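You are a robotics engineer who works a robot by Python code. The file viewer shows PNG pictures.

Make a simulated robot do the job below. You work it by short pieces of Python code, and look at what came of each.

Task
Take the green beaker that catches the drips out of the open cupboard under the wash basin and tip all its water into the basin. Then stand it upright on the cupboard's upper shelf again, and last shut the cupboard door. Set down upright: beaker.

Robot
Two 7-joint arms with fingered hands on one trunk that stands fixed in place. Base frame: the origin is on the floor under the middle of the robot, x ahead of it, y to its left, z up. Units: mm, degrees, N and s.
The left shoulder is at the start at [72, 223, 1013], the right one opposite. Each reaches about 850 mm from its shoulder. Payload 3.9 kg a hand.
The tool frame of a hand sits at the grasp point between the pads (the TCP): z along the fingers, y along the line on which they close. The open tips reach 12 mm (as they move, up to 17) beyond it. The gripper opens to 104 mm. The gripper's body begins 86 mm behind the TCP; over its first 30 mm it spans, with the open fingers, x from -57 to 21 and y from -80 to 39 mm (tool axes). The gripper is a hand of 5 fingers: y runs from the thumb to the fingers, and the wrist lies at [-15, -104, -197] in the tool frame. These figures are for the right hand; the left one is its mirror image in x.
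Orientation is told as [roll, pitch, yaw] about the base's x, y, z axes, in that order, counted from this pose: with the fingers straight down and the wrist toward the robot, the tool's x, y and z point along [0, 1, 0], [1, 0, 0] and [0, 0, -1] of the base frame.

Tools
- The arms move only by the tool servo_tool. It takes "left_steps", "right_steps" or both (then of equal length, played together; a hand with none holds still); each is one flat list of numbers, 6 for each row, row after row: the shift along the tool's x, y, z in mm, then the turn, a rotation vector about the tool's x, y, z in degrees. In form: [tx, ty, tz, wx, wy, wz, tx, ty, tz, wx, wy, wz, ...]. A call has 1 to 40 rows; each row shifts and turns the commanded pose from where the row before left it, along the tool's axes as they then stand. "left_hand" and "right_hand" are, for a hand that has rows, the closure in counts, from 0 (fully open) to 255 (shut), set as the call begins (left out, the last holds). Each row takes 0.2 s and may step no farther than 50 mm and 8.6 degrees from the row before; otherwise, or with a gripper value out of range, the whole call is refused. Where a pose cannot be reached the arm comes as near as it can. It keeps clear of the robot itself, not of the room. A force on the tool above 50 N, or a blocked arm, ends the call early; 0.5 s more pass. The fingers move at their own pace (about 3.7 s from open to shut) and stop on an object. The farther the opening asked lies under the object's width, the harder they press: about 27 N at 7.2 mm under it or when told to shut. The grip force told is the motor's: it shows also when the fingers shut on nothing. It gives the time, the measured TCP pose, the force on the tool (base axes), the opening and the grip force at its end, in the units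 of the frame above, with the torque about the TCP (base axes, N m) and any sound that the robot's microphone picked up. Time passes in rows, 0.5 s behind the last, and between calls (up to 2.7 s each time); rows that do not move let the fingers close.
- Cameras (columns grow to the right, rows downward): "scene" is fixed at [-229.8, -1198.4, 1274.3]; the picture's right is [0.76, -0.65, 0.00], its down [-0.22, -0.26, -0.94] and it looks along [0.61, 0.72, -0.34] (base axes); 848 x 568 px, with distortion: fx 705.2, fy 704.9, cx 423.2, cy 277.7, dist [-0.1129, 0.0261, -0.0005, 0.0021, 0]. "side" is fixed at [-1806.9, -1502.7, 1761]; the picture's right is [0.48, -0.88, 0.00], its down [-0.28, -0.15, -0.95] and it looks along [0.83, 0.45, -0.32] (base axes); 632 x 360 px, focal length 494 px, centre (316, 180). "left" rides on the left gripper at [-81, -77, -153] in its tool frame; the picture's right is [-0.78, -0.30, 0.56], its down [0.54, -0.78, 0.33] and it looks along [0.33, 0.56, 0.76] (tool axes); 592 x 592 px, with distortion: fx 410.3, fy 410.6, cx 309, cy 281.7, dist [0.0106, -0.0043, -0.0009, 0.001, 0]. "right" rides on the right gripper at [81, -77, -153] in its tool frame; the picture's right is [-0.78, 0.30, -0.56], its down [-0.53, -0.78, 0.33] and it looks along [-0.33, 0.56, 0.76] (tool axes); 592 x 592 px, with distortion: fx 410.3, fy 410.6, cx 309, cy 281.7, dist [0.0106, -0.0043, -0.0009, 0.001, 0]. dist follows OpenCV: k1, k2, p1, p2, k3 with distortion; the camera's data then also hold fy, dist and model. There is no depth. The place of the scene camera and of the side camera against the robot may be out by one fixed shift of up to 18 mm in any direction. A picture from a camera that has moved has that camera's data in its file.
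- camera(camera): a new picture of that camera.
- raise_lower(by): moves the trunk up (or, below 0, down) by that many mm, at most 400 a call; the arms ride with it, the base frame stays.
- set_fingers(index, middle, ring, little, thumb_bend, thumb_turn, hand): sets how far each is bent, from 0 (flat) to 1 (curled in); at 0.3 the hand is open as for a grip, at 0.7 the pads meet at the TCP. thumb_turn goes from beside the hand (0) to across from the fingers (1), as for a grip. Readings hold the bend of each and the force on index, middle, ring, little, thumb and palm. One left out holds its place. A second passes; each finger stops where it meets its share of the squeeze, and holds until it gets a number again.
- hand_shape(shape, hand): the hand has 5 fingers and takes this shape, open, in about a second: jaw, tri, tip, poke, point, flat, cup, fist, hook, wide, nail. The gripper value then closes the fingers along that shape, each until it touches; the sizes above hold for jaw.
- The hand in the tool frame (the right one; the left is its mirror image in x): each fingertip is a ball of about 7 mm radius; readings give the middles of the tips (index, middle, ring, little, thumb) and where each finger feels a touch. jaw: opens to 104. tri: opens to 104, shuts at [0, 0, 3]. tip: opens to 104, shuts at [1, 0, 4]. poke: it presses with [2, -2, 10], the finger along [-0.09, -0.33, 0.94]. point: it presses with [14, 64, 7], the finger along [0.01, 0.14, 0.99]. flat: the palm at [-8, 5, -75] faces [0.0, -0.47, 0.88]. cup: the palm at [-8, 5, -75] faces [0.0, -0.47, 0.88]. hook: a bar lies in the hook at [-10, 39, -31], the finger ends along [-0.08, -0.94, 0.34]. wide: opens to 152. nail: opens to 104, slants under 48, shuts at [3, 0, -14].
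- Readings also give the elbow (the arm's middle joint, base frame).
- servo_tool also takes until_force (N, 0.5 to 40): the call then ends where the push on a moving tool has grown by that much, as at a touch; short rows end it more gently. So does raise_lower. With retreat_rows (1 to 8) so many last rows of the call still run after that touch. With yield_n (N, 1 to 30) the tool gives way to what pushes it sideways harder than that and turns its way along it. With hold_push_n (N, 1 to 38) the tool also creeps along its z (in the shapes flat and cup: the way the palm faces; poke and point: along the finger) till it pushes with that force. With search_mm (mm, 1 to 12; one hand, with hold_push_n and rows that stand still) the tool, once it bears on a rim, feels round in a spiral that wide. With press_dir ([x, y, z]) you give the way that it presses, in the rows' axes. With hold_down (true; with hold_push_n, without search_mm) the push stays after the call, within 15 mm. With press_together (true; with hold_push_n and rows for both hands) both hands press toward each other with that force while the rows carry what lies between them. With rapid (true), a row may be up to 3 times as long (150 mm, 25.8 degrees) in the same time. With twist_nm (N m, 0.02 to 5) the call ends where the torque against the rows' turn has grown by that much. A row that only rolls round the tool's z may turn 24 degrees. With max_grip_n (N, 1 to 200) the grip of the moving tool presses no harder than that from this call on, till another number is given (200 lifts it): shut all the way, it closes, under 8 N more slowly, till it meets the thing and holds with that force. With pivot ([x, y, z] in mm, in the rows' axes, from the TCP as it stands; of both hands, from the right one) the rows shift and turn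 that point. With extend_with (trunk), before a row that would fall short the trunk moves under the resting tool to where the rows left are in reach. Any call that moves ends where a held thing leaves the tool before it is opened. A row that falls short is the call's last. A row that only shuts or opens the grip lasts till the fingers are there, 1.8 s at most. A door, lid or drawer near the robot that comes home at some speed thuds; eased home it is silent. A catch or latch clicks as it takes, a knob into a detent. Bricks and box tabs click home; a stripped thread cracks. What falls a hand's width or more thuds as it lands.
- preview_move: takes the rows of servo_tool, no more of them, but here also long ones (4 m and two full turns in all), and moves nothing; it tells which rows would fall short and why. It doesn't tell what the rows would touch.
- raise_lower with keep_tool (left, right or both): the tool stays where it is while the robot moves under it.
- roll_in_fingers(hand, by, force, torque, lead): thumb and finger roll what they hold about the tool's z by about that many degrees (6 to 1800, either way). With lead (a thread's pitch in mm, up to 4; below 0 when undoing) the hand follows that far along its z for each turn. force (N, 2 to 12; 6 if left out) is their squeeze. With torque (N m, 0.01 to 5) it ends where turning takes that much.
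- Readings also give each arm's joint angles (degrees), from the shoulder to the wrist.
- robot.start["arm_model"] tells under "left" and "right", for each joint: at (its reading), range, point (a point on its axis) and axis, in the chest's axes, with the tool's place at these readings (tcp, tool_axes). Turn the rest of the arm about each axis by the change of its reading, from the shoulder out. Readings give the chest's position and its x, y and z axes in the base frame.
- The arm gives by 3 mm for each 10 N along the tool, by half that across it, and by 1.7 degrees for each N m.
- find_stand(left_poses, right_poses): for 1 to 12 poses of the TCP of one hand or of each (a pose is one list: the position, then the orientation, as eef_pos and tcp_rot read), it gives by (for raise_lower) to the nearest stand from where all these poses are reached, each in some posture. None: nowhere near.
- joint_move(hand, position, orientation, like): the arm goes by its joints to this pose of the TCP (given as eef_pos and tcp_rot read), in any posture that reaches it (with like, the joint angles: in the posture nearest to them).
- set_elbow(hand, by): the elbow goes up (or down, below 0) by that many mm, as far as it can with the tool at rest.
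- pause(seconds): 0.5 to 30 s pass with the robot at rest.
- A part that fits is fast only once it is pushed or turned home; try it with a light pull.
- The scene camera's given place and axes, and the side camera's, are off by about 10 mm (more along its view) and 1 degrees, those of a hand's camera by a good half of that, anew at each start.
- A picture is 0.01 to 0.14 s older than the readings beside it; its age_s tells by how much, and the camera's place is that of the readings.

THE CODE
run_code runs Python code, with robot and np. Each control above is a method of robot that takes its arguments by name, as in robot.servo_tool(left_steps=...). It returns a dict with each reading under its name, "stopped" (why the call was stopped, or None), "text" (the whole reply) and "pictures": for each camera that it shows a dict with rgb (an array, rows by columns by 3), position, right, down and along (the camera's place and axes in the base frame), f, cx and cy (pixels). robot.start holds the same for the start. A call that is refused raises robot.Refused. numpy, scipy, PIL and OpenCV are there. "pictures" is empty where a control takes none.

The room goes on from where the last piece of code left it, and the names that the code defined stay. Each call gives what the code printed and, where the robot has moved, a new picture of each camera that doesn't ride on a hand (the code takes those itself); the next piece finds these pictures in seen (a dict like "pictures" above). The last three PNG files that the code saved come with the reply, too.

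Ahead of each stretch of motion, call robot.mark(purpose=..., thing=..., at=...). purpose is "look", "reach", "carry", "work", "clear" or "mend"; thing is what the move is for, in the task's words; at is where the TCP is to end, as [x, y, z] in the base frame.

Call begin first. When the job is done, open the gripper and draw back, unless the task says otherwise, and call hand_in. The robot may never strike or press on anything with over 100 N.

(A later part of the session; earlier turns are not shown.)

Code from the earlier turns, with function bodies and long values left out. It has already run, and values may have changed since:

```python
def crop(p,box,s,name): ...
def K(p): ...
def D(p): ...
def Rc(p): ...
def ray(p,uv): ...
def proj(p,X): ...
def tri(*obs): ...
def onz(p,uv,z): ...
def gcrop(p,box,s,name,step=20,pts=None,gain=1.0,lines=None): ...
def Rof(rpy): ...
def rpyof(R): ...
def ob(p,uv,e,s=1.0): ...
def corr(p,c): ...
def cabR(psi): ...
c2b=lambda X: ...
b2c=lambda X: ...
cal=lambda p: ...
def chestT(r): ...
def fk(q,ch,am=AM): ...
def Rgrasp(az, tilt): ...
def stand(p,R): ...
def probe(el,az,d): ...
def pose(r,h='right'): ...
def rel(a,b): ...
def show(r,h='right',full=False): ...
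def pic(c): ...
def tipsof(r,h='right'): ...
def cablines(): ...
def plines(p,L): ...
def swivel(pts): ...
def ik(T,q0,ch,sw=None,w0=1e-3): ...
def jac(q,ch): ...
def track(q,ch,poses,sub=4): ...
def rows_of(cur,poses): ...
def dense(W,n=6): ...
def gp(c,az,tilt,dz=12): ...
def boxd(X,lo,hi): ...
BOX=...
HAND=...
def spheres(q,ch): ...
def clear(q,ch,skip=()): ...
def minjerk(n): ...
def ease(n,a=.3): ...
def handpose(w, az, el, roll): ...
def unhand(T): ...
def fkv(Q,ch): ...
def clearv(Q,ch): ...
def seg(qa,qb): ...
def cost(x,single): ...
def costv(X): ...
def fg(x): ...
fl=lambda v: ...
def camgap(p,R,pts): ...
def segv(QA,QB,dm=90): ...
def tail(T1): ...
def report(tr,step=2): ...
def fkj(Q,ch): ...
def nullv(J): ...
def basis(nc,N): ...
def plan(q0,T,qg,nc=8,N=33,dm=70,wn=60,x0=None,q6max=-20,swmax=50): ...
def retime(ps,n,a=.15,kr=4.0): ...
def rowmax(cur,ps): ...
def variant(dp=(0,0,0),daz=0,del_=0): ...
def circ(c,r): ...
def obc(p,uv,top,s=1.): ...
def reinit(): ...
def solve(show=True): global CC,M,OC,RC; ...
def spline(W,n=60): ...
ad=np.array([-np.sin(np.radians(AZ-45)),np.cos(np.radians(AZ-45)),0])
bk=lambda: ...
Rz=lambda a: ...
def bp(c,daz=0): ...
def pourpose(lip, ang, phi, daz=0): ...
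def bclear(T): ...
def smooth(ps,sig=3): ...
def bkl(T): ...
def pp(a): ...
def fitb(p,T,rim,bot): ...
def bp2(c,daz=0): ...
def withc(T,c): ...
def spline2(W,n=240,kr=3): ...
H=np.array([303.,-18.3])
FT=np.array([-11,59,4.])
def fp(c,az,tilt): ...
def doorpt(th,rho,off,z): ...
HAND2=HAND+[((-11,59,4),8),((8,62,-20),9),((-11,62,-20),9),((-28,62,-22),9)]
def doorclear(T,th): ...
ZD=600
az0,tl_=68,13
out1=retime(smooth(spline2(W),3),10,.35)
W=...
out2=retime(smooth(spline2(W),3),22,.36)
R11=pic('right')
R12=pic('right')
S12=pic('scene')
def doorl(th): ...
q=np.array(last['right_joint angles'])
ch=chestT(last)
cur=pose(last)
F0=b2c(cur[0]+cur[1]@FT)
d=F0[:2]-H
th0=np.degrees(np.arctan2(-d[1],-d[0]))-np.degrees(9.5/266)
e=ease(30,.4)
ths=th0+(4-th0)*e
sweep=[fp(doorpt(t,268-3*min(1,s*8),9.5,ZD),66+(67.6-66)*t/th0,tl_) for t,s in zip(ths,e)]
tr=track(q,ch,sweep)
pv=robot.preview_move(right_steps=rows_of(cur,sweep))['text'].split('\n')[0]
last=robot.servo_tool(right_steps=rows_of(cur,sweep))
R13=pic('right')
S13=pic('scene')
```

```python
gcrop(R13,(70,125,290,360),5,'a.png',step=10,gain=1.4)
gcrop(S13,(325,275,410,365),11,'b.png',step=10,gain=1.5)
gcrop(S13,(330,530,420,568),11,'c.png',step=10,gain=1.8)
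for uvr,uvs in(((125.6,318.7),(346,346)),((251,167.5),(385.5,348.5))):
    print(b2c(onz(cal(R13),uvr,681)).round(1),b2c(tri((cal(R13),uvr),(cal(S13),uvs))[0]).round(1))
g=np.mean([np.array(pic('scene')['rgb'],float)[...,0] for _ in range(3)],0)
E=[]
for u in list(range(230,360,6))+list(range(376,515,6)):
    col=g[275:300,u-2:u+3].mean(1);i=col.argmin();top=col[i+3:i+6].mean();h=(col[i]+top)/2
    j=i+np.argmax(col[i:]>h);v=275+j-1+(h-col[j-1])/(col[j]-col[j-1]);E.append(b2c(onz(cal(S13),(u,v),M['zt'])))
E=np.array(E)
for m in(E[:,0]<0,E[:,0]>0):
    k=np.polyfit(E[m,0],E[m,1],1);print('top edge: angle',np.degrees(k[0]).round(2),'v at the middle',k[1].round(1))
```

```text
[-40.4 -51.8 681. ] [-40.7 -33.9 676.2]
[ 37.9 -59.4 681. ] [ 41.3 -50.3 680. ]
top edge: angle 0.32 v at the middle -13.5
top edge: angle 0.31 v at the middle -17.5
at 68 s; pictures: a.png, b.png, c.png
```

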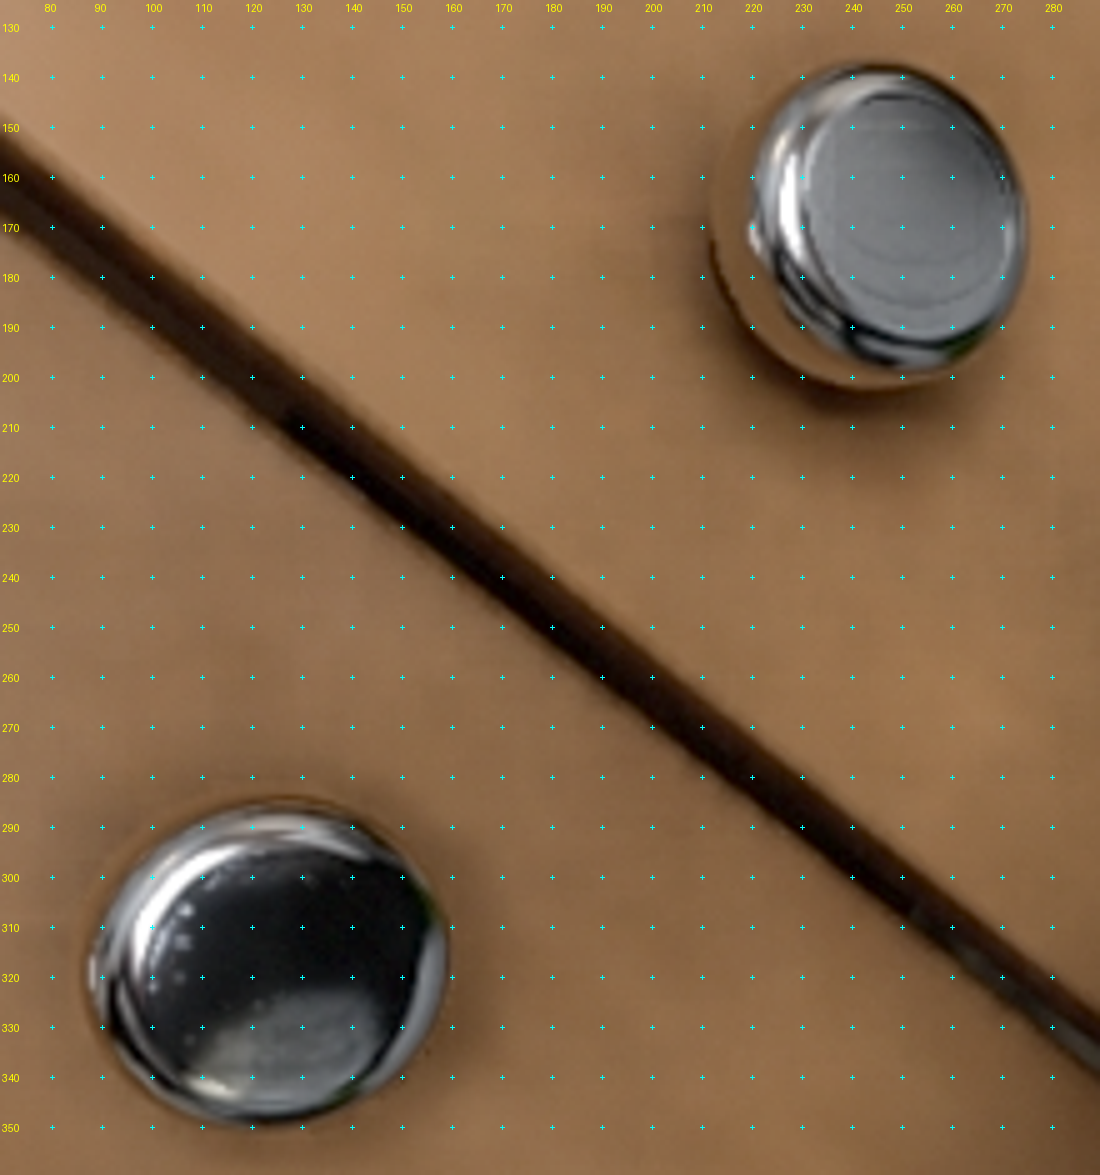

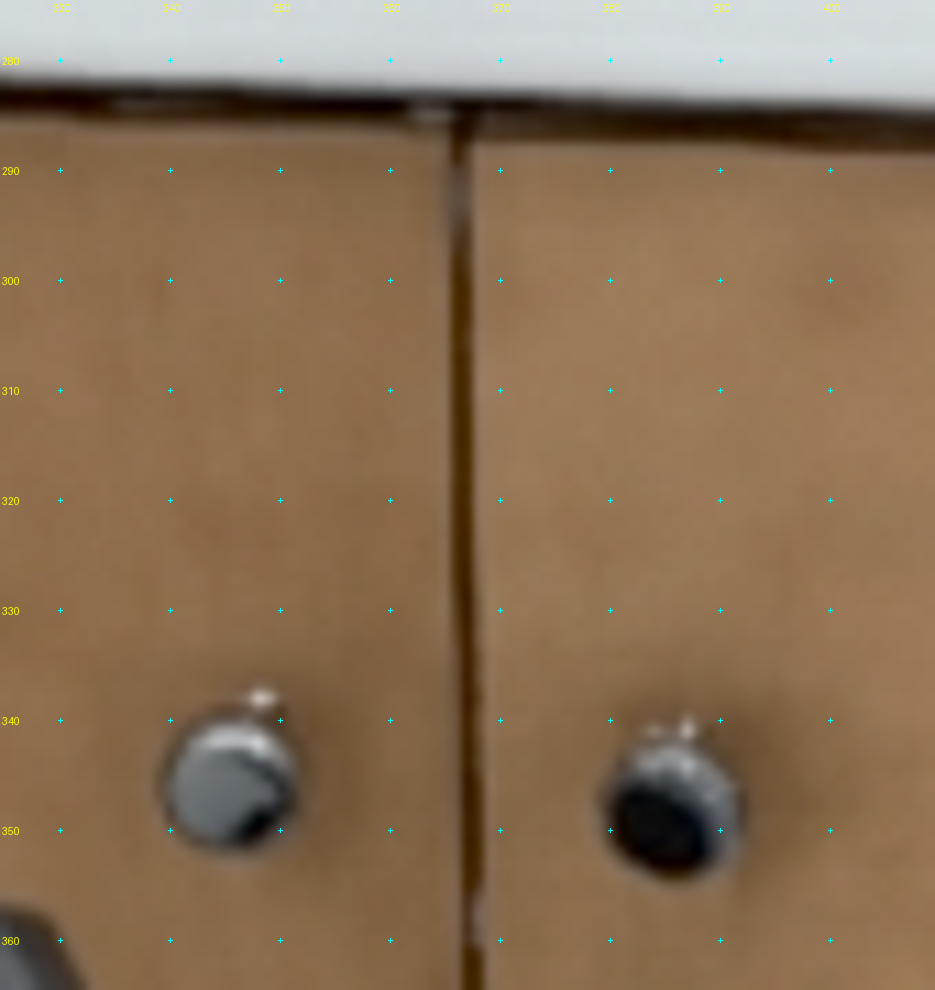

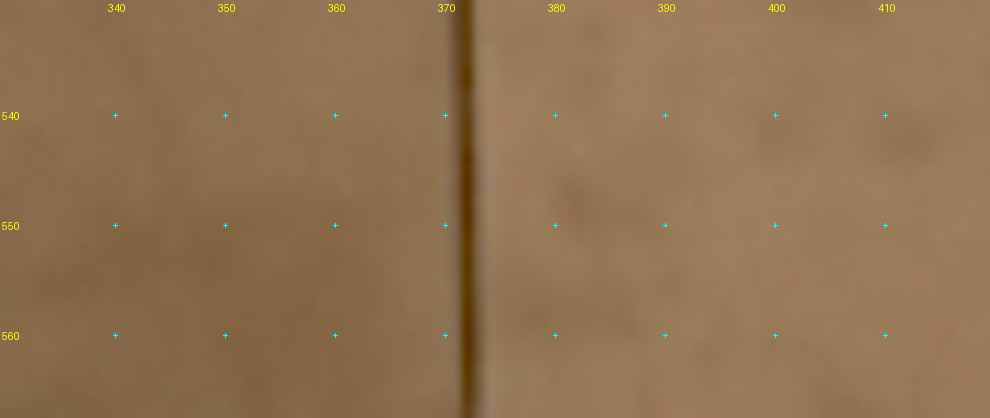

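```python
cur=pose(last);vdir=RC[:,1]
ps=[(cur[0]+vdir*d,cur[1]) for d in np.cumsum([3,4,4,3]+[1.7]*8)]
robot.mark(purpose='work',thing='cupboard door',at=fl((cur[0]+vdir*19).round()))
last=robot.servo_tool(right_steps=rows_of(cur,ps),until_force=4);show(last);print(b2c(tipsof(last)).round(1))
S14=pic('scene');R14=pic('right')
gcrop(S14,(325,275,410,365),11,'b.png',step=10,gain=1.5)
gcrop(R14,(0,0,592,592),1.5,'a.png',step=0,gain=1.4)
```

```text
t 71.0 stopped stopped in row 11 (right hand): the force on the tool changed by as much as was asked; the commanded pose now lies on the row's line, as far along as the tool got
  eef_pos [518.1, -160.8, 613.5]
  tcp_rot [77.2, 0.0, -24.1]
  force [-0.9, -2.1, 0.5]
  torque [-0.06, -0.02, -0.16]
  gripper_width 98.8
  grip_force 0.1
  finger forces [0.9, 0.7, 0.0, 0.0, 0.0, 0.1]
  joint angles [5.5, 22.6, 1.1, 123.8, 58.3, -28.2, 46.4]
  elbow [46.8, -349.6, 591.2]
  cab tcp [-14.5 -49.7 613.5] cab elbow [-214.2 -516.5  591.2]
  + right_touch [[9.9, 65.1, 7.2], [-6.0, 62.0, 11.7], None, None, None]
  + right joints allow a turn about the tool's z of [130.0, -10.0]
  + stopped in row 11 (right hand) the force on the tool changed by as much as was asked; the commanded pose now lies on the row's line, as far along as the tool got
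  chest [92.1, -0.2, 902.4] [[0.9098, 0.0005, -0.4151], [-0.0001, 1.0, 0.001], [0.4151, -0.0009, 0.9098]] [-43.0, 348.0]
[[ 38.5 -25.4 618.6]
 [ 40.1 -27.4 602.2]
 [ 43.3 -32.9 585.7]
 [ 49.1 -55.5 575.9]
 [-71.1 -68.8 613.8]]
at 71 s; pictures: scene, side, b.png, a.png
```

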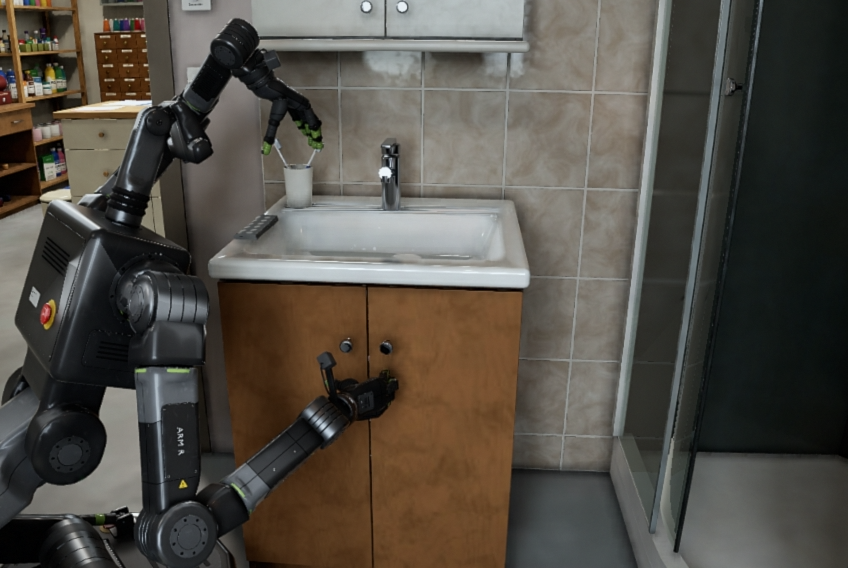

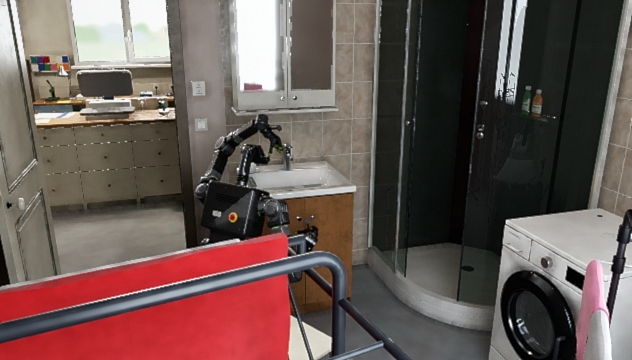

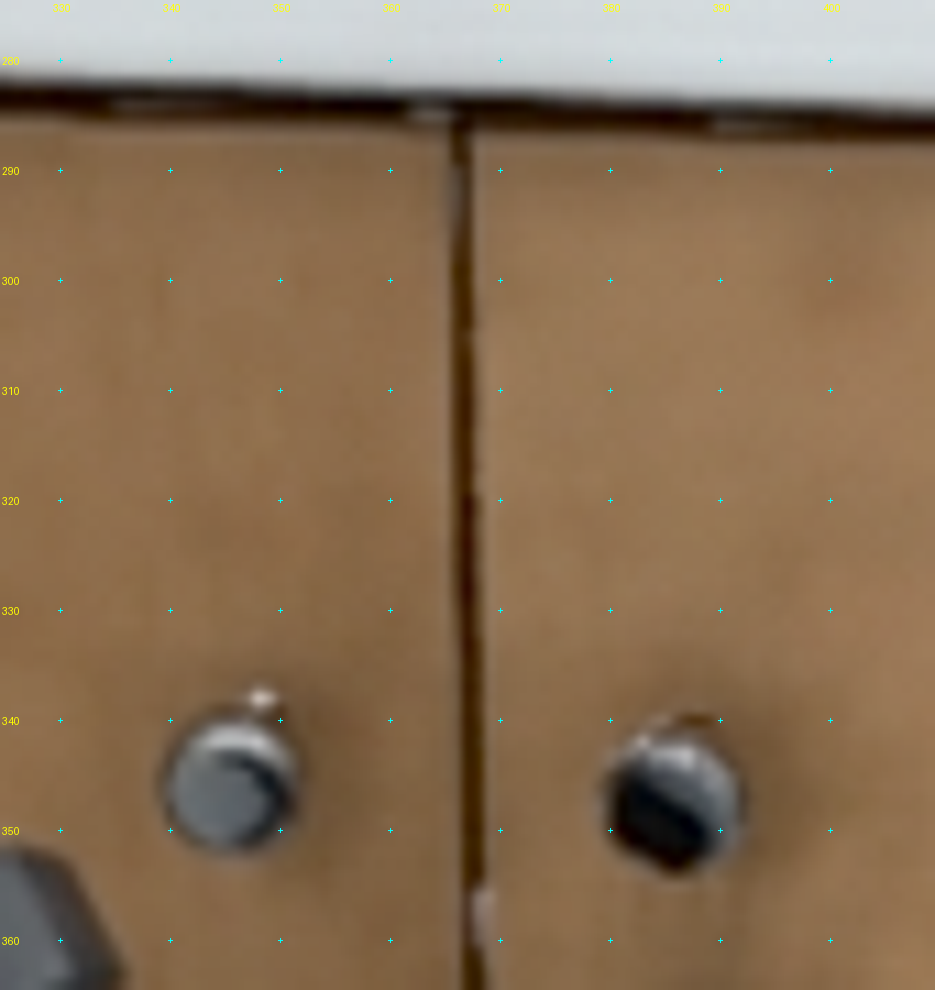

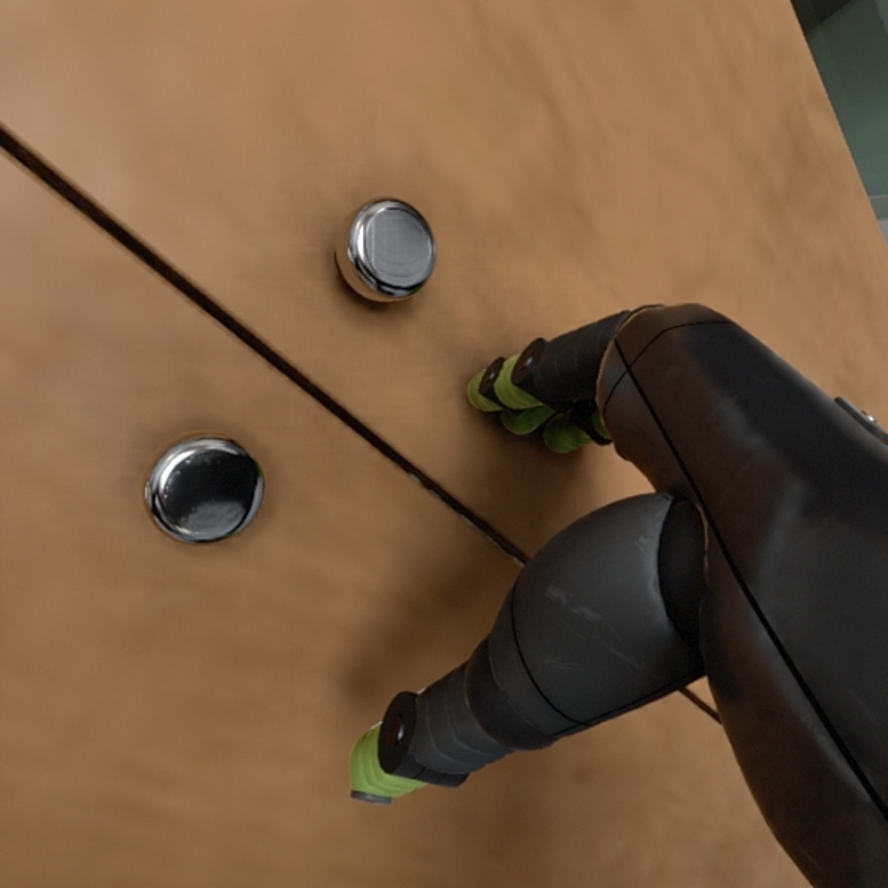

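```python
q=np.array(last['right_joint angles']);ch=chestT(last);cur=pose(last)
W=[cur,(cur[0]+RC@[3,-35,0],cur[1]),(cur[0]+RC@[60,-140,0],cur[1])]
ps=retime(spline2(W),9,.4);report(track(q,ch,ps),3)
pv=robot.preview_move(right_steps=rows_of(cur,ps))['text'].split('\n')[0];print(pv);assert pv.startswith('every')
robot.mark(purpose='clear',thing='cupboard door',at=fl(ps[-1][0].round()))
last=robot.servo_tool(right_steps=rows_of(cur,ps));show(last)
S15=pic('scene');R15=pic('right');L15=pic('left')
gcrop(S15,(325,275,410,365),11,'b.png',step=10,gain=1.5)
gcrop(R15,(0,0,592,592),1.5,'a.png',step=0,gain=1.4)
gcrop(L15,(0,0,592,592),1.5,'c.png',step=0,gain=1.2)
for p in(S13,S14,S15):
    g=np.array(p['rgb'],float)[...,0];E=[]
    for u in list(range(230,360,6))+list(range(376,515,6)):
        col=g[275:300,u-2:u+3].mean(1);i=col.argmin();top=col[i+3:i+6].mean();h=(col[i]+top)/2
        j=i+np.argmax(col[i:]>h);v=275+j-1+(h-col[j-1])/(col[j]-col[j-1]);E.append(b2c(onz(cal(p),(u,v),M['zt'])))
    E=np.array(E);print([np.polyfit(E[m,0],E[m,1],1).round(3) for m in(E[:,0]<0,E[:,0]>0)])
```

```text
2 [ -1.  30.   4. 125.  70. -22.  41.] 0.0 sw 47 elb [-204. -561.  624.] tcp [-11. -87. 614.] (51, 'ldoor', 0) self [147.]
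5 [-11.  35.  18. 121. 105. -25.  14.] 0.0 sw 62 elb [-210. -604.  660.] tcp [  22. -160.  614.] (129, 'ldoor', 0) self [167.]
8 [-11.  34.  24. 117. 112. -32.   8.] 0.0 sw 61 elb [-215. -603.  659.] tcp [  45. -190.  614.] (160, 'knob', 3) self [164.]
every row is in reach
t 73.4 stopped None
  eef_pos [463.5, -301.0, 612.3]
  tcp_rot [77.1, 0.0, -23.8]
  force [0.1, -0.6, 0.2]
  torque [-0.02, 0.01, 0.0]
  gripper_width 104.0
  grip_force 0.1
  finger forces [0.1, 0.1, 0.0, 0.0, 0.0, 0.0]
  joint angles [-11.2, 33.9, 23.8, 117.6, 110.9, -32.1, 8.9]
  elbow [-15.6, -414.5, 661.6]
  cab tcp [  46.  -187.4  612.3] cab elbow [-212.5 -606.5  661.6]
  + right joints allow a turn about the tool's z of [20.0, -180.0]
  chest [92.1, -0.6, 902.1] [[0.9096, 0.0006, -0.4156], [0.0, 1.0, 0.0014], [0.4156, -0.0013, 0.9096]] [-43.0, 348.0]
[array([ 6.000e-03, -1.346e+01]), array([ 6.0000e-03, -1.7581e+01])]
[array([ 6.0000e-03, -1.3403e+01]), array([-8.000e-03, -1.328e+01])]
[array([ 5.000e-03, -1.346e+01]), array([-8.0000e-03, -1.3357e+01])]
at 73 s; pictures: scene, side, b.png, a.png, c.png
```

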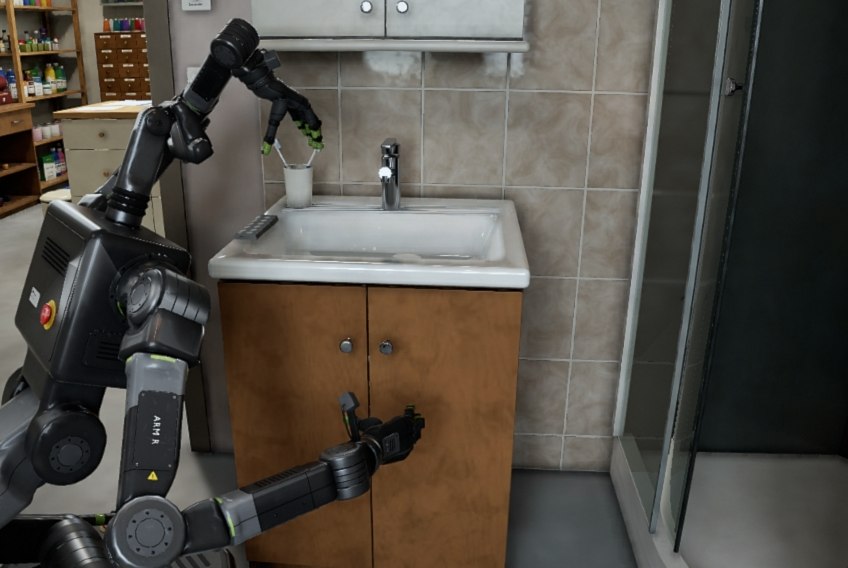

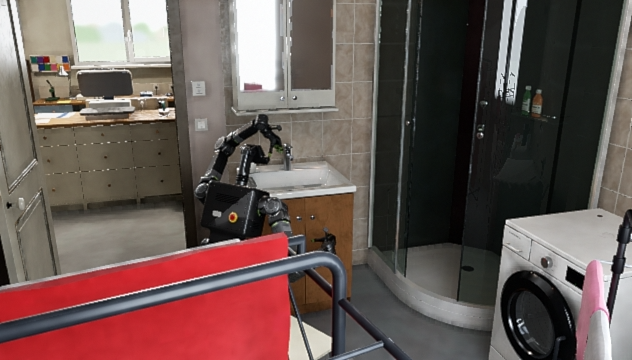

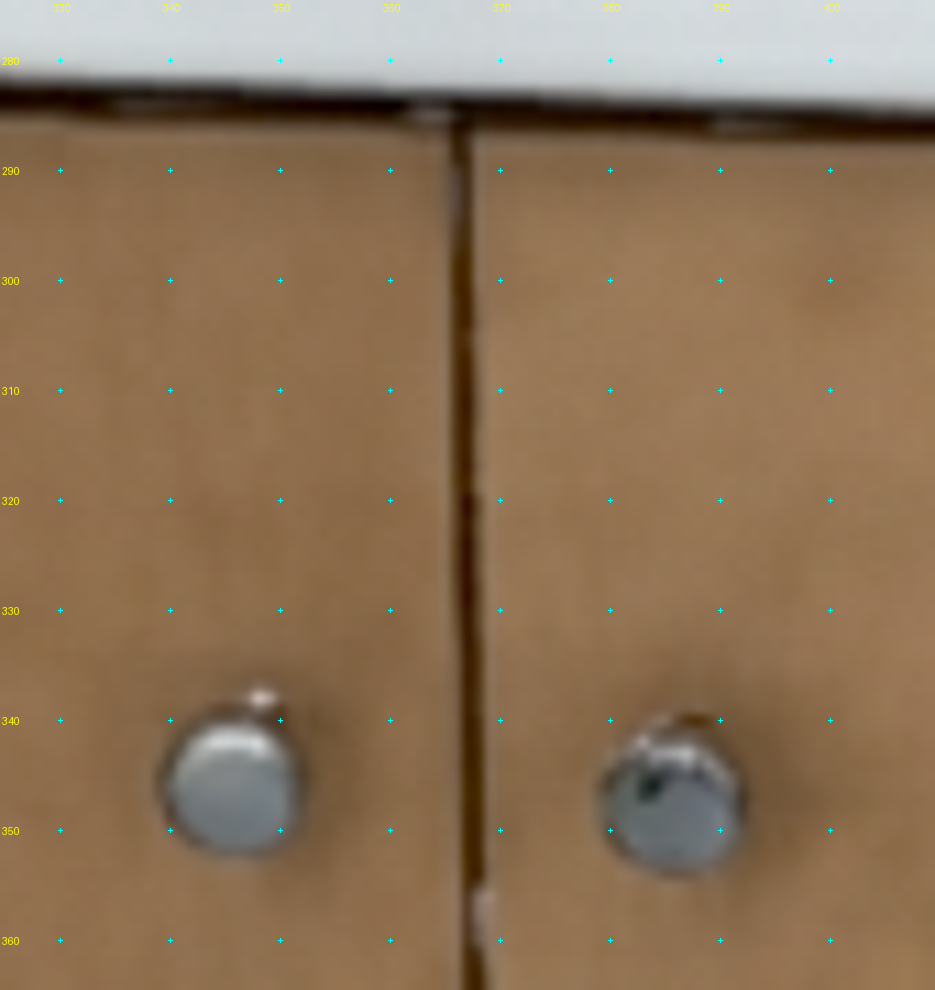

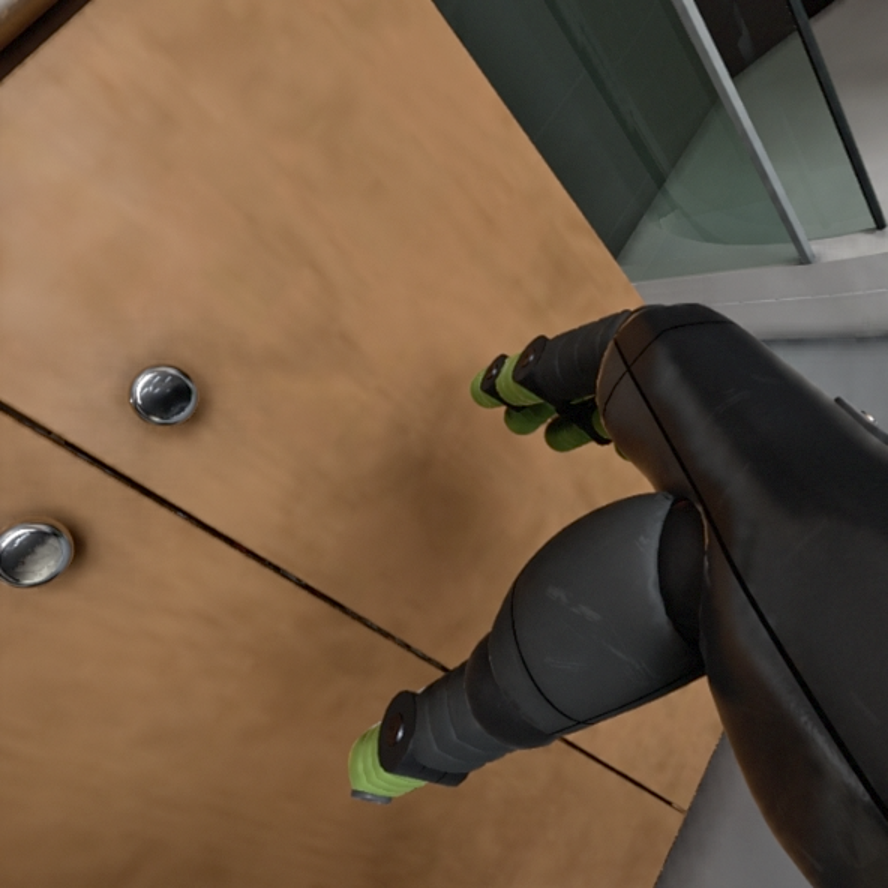

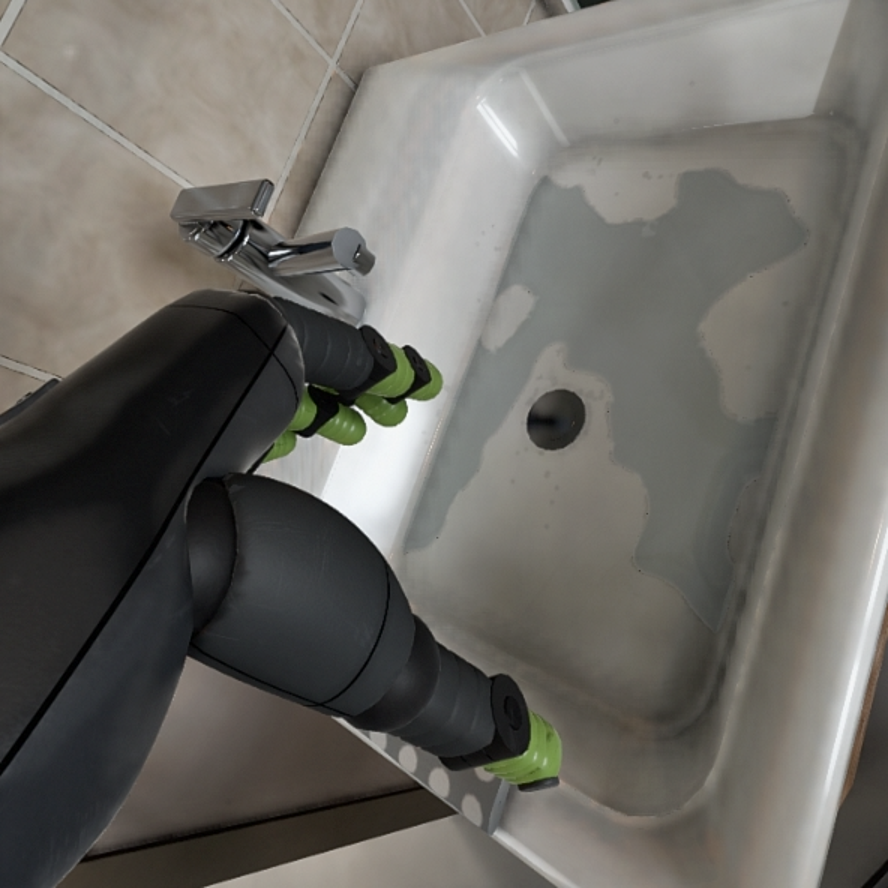

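Request:
hand_in()

```text
Handed in.
```

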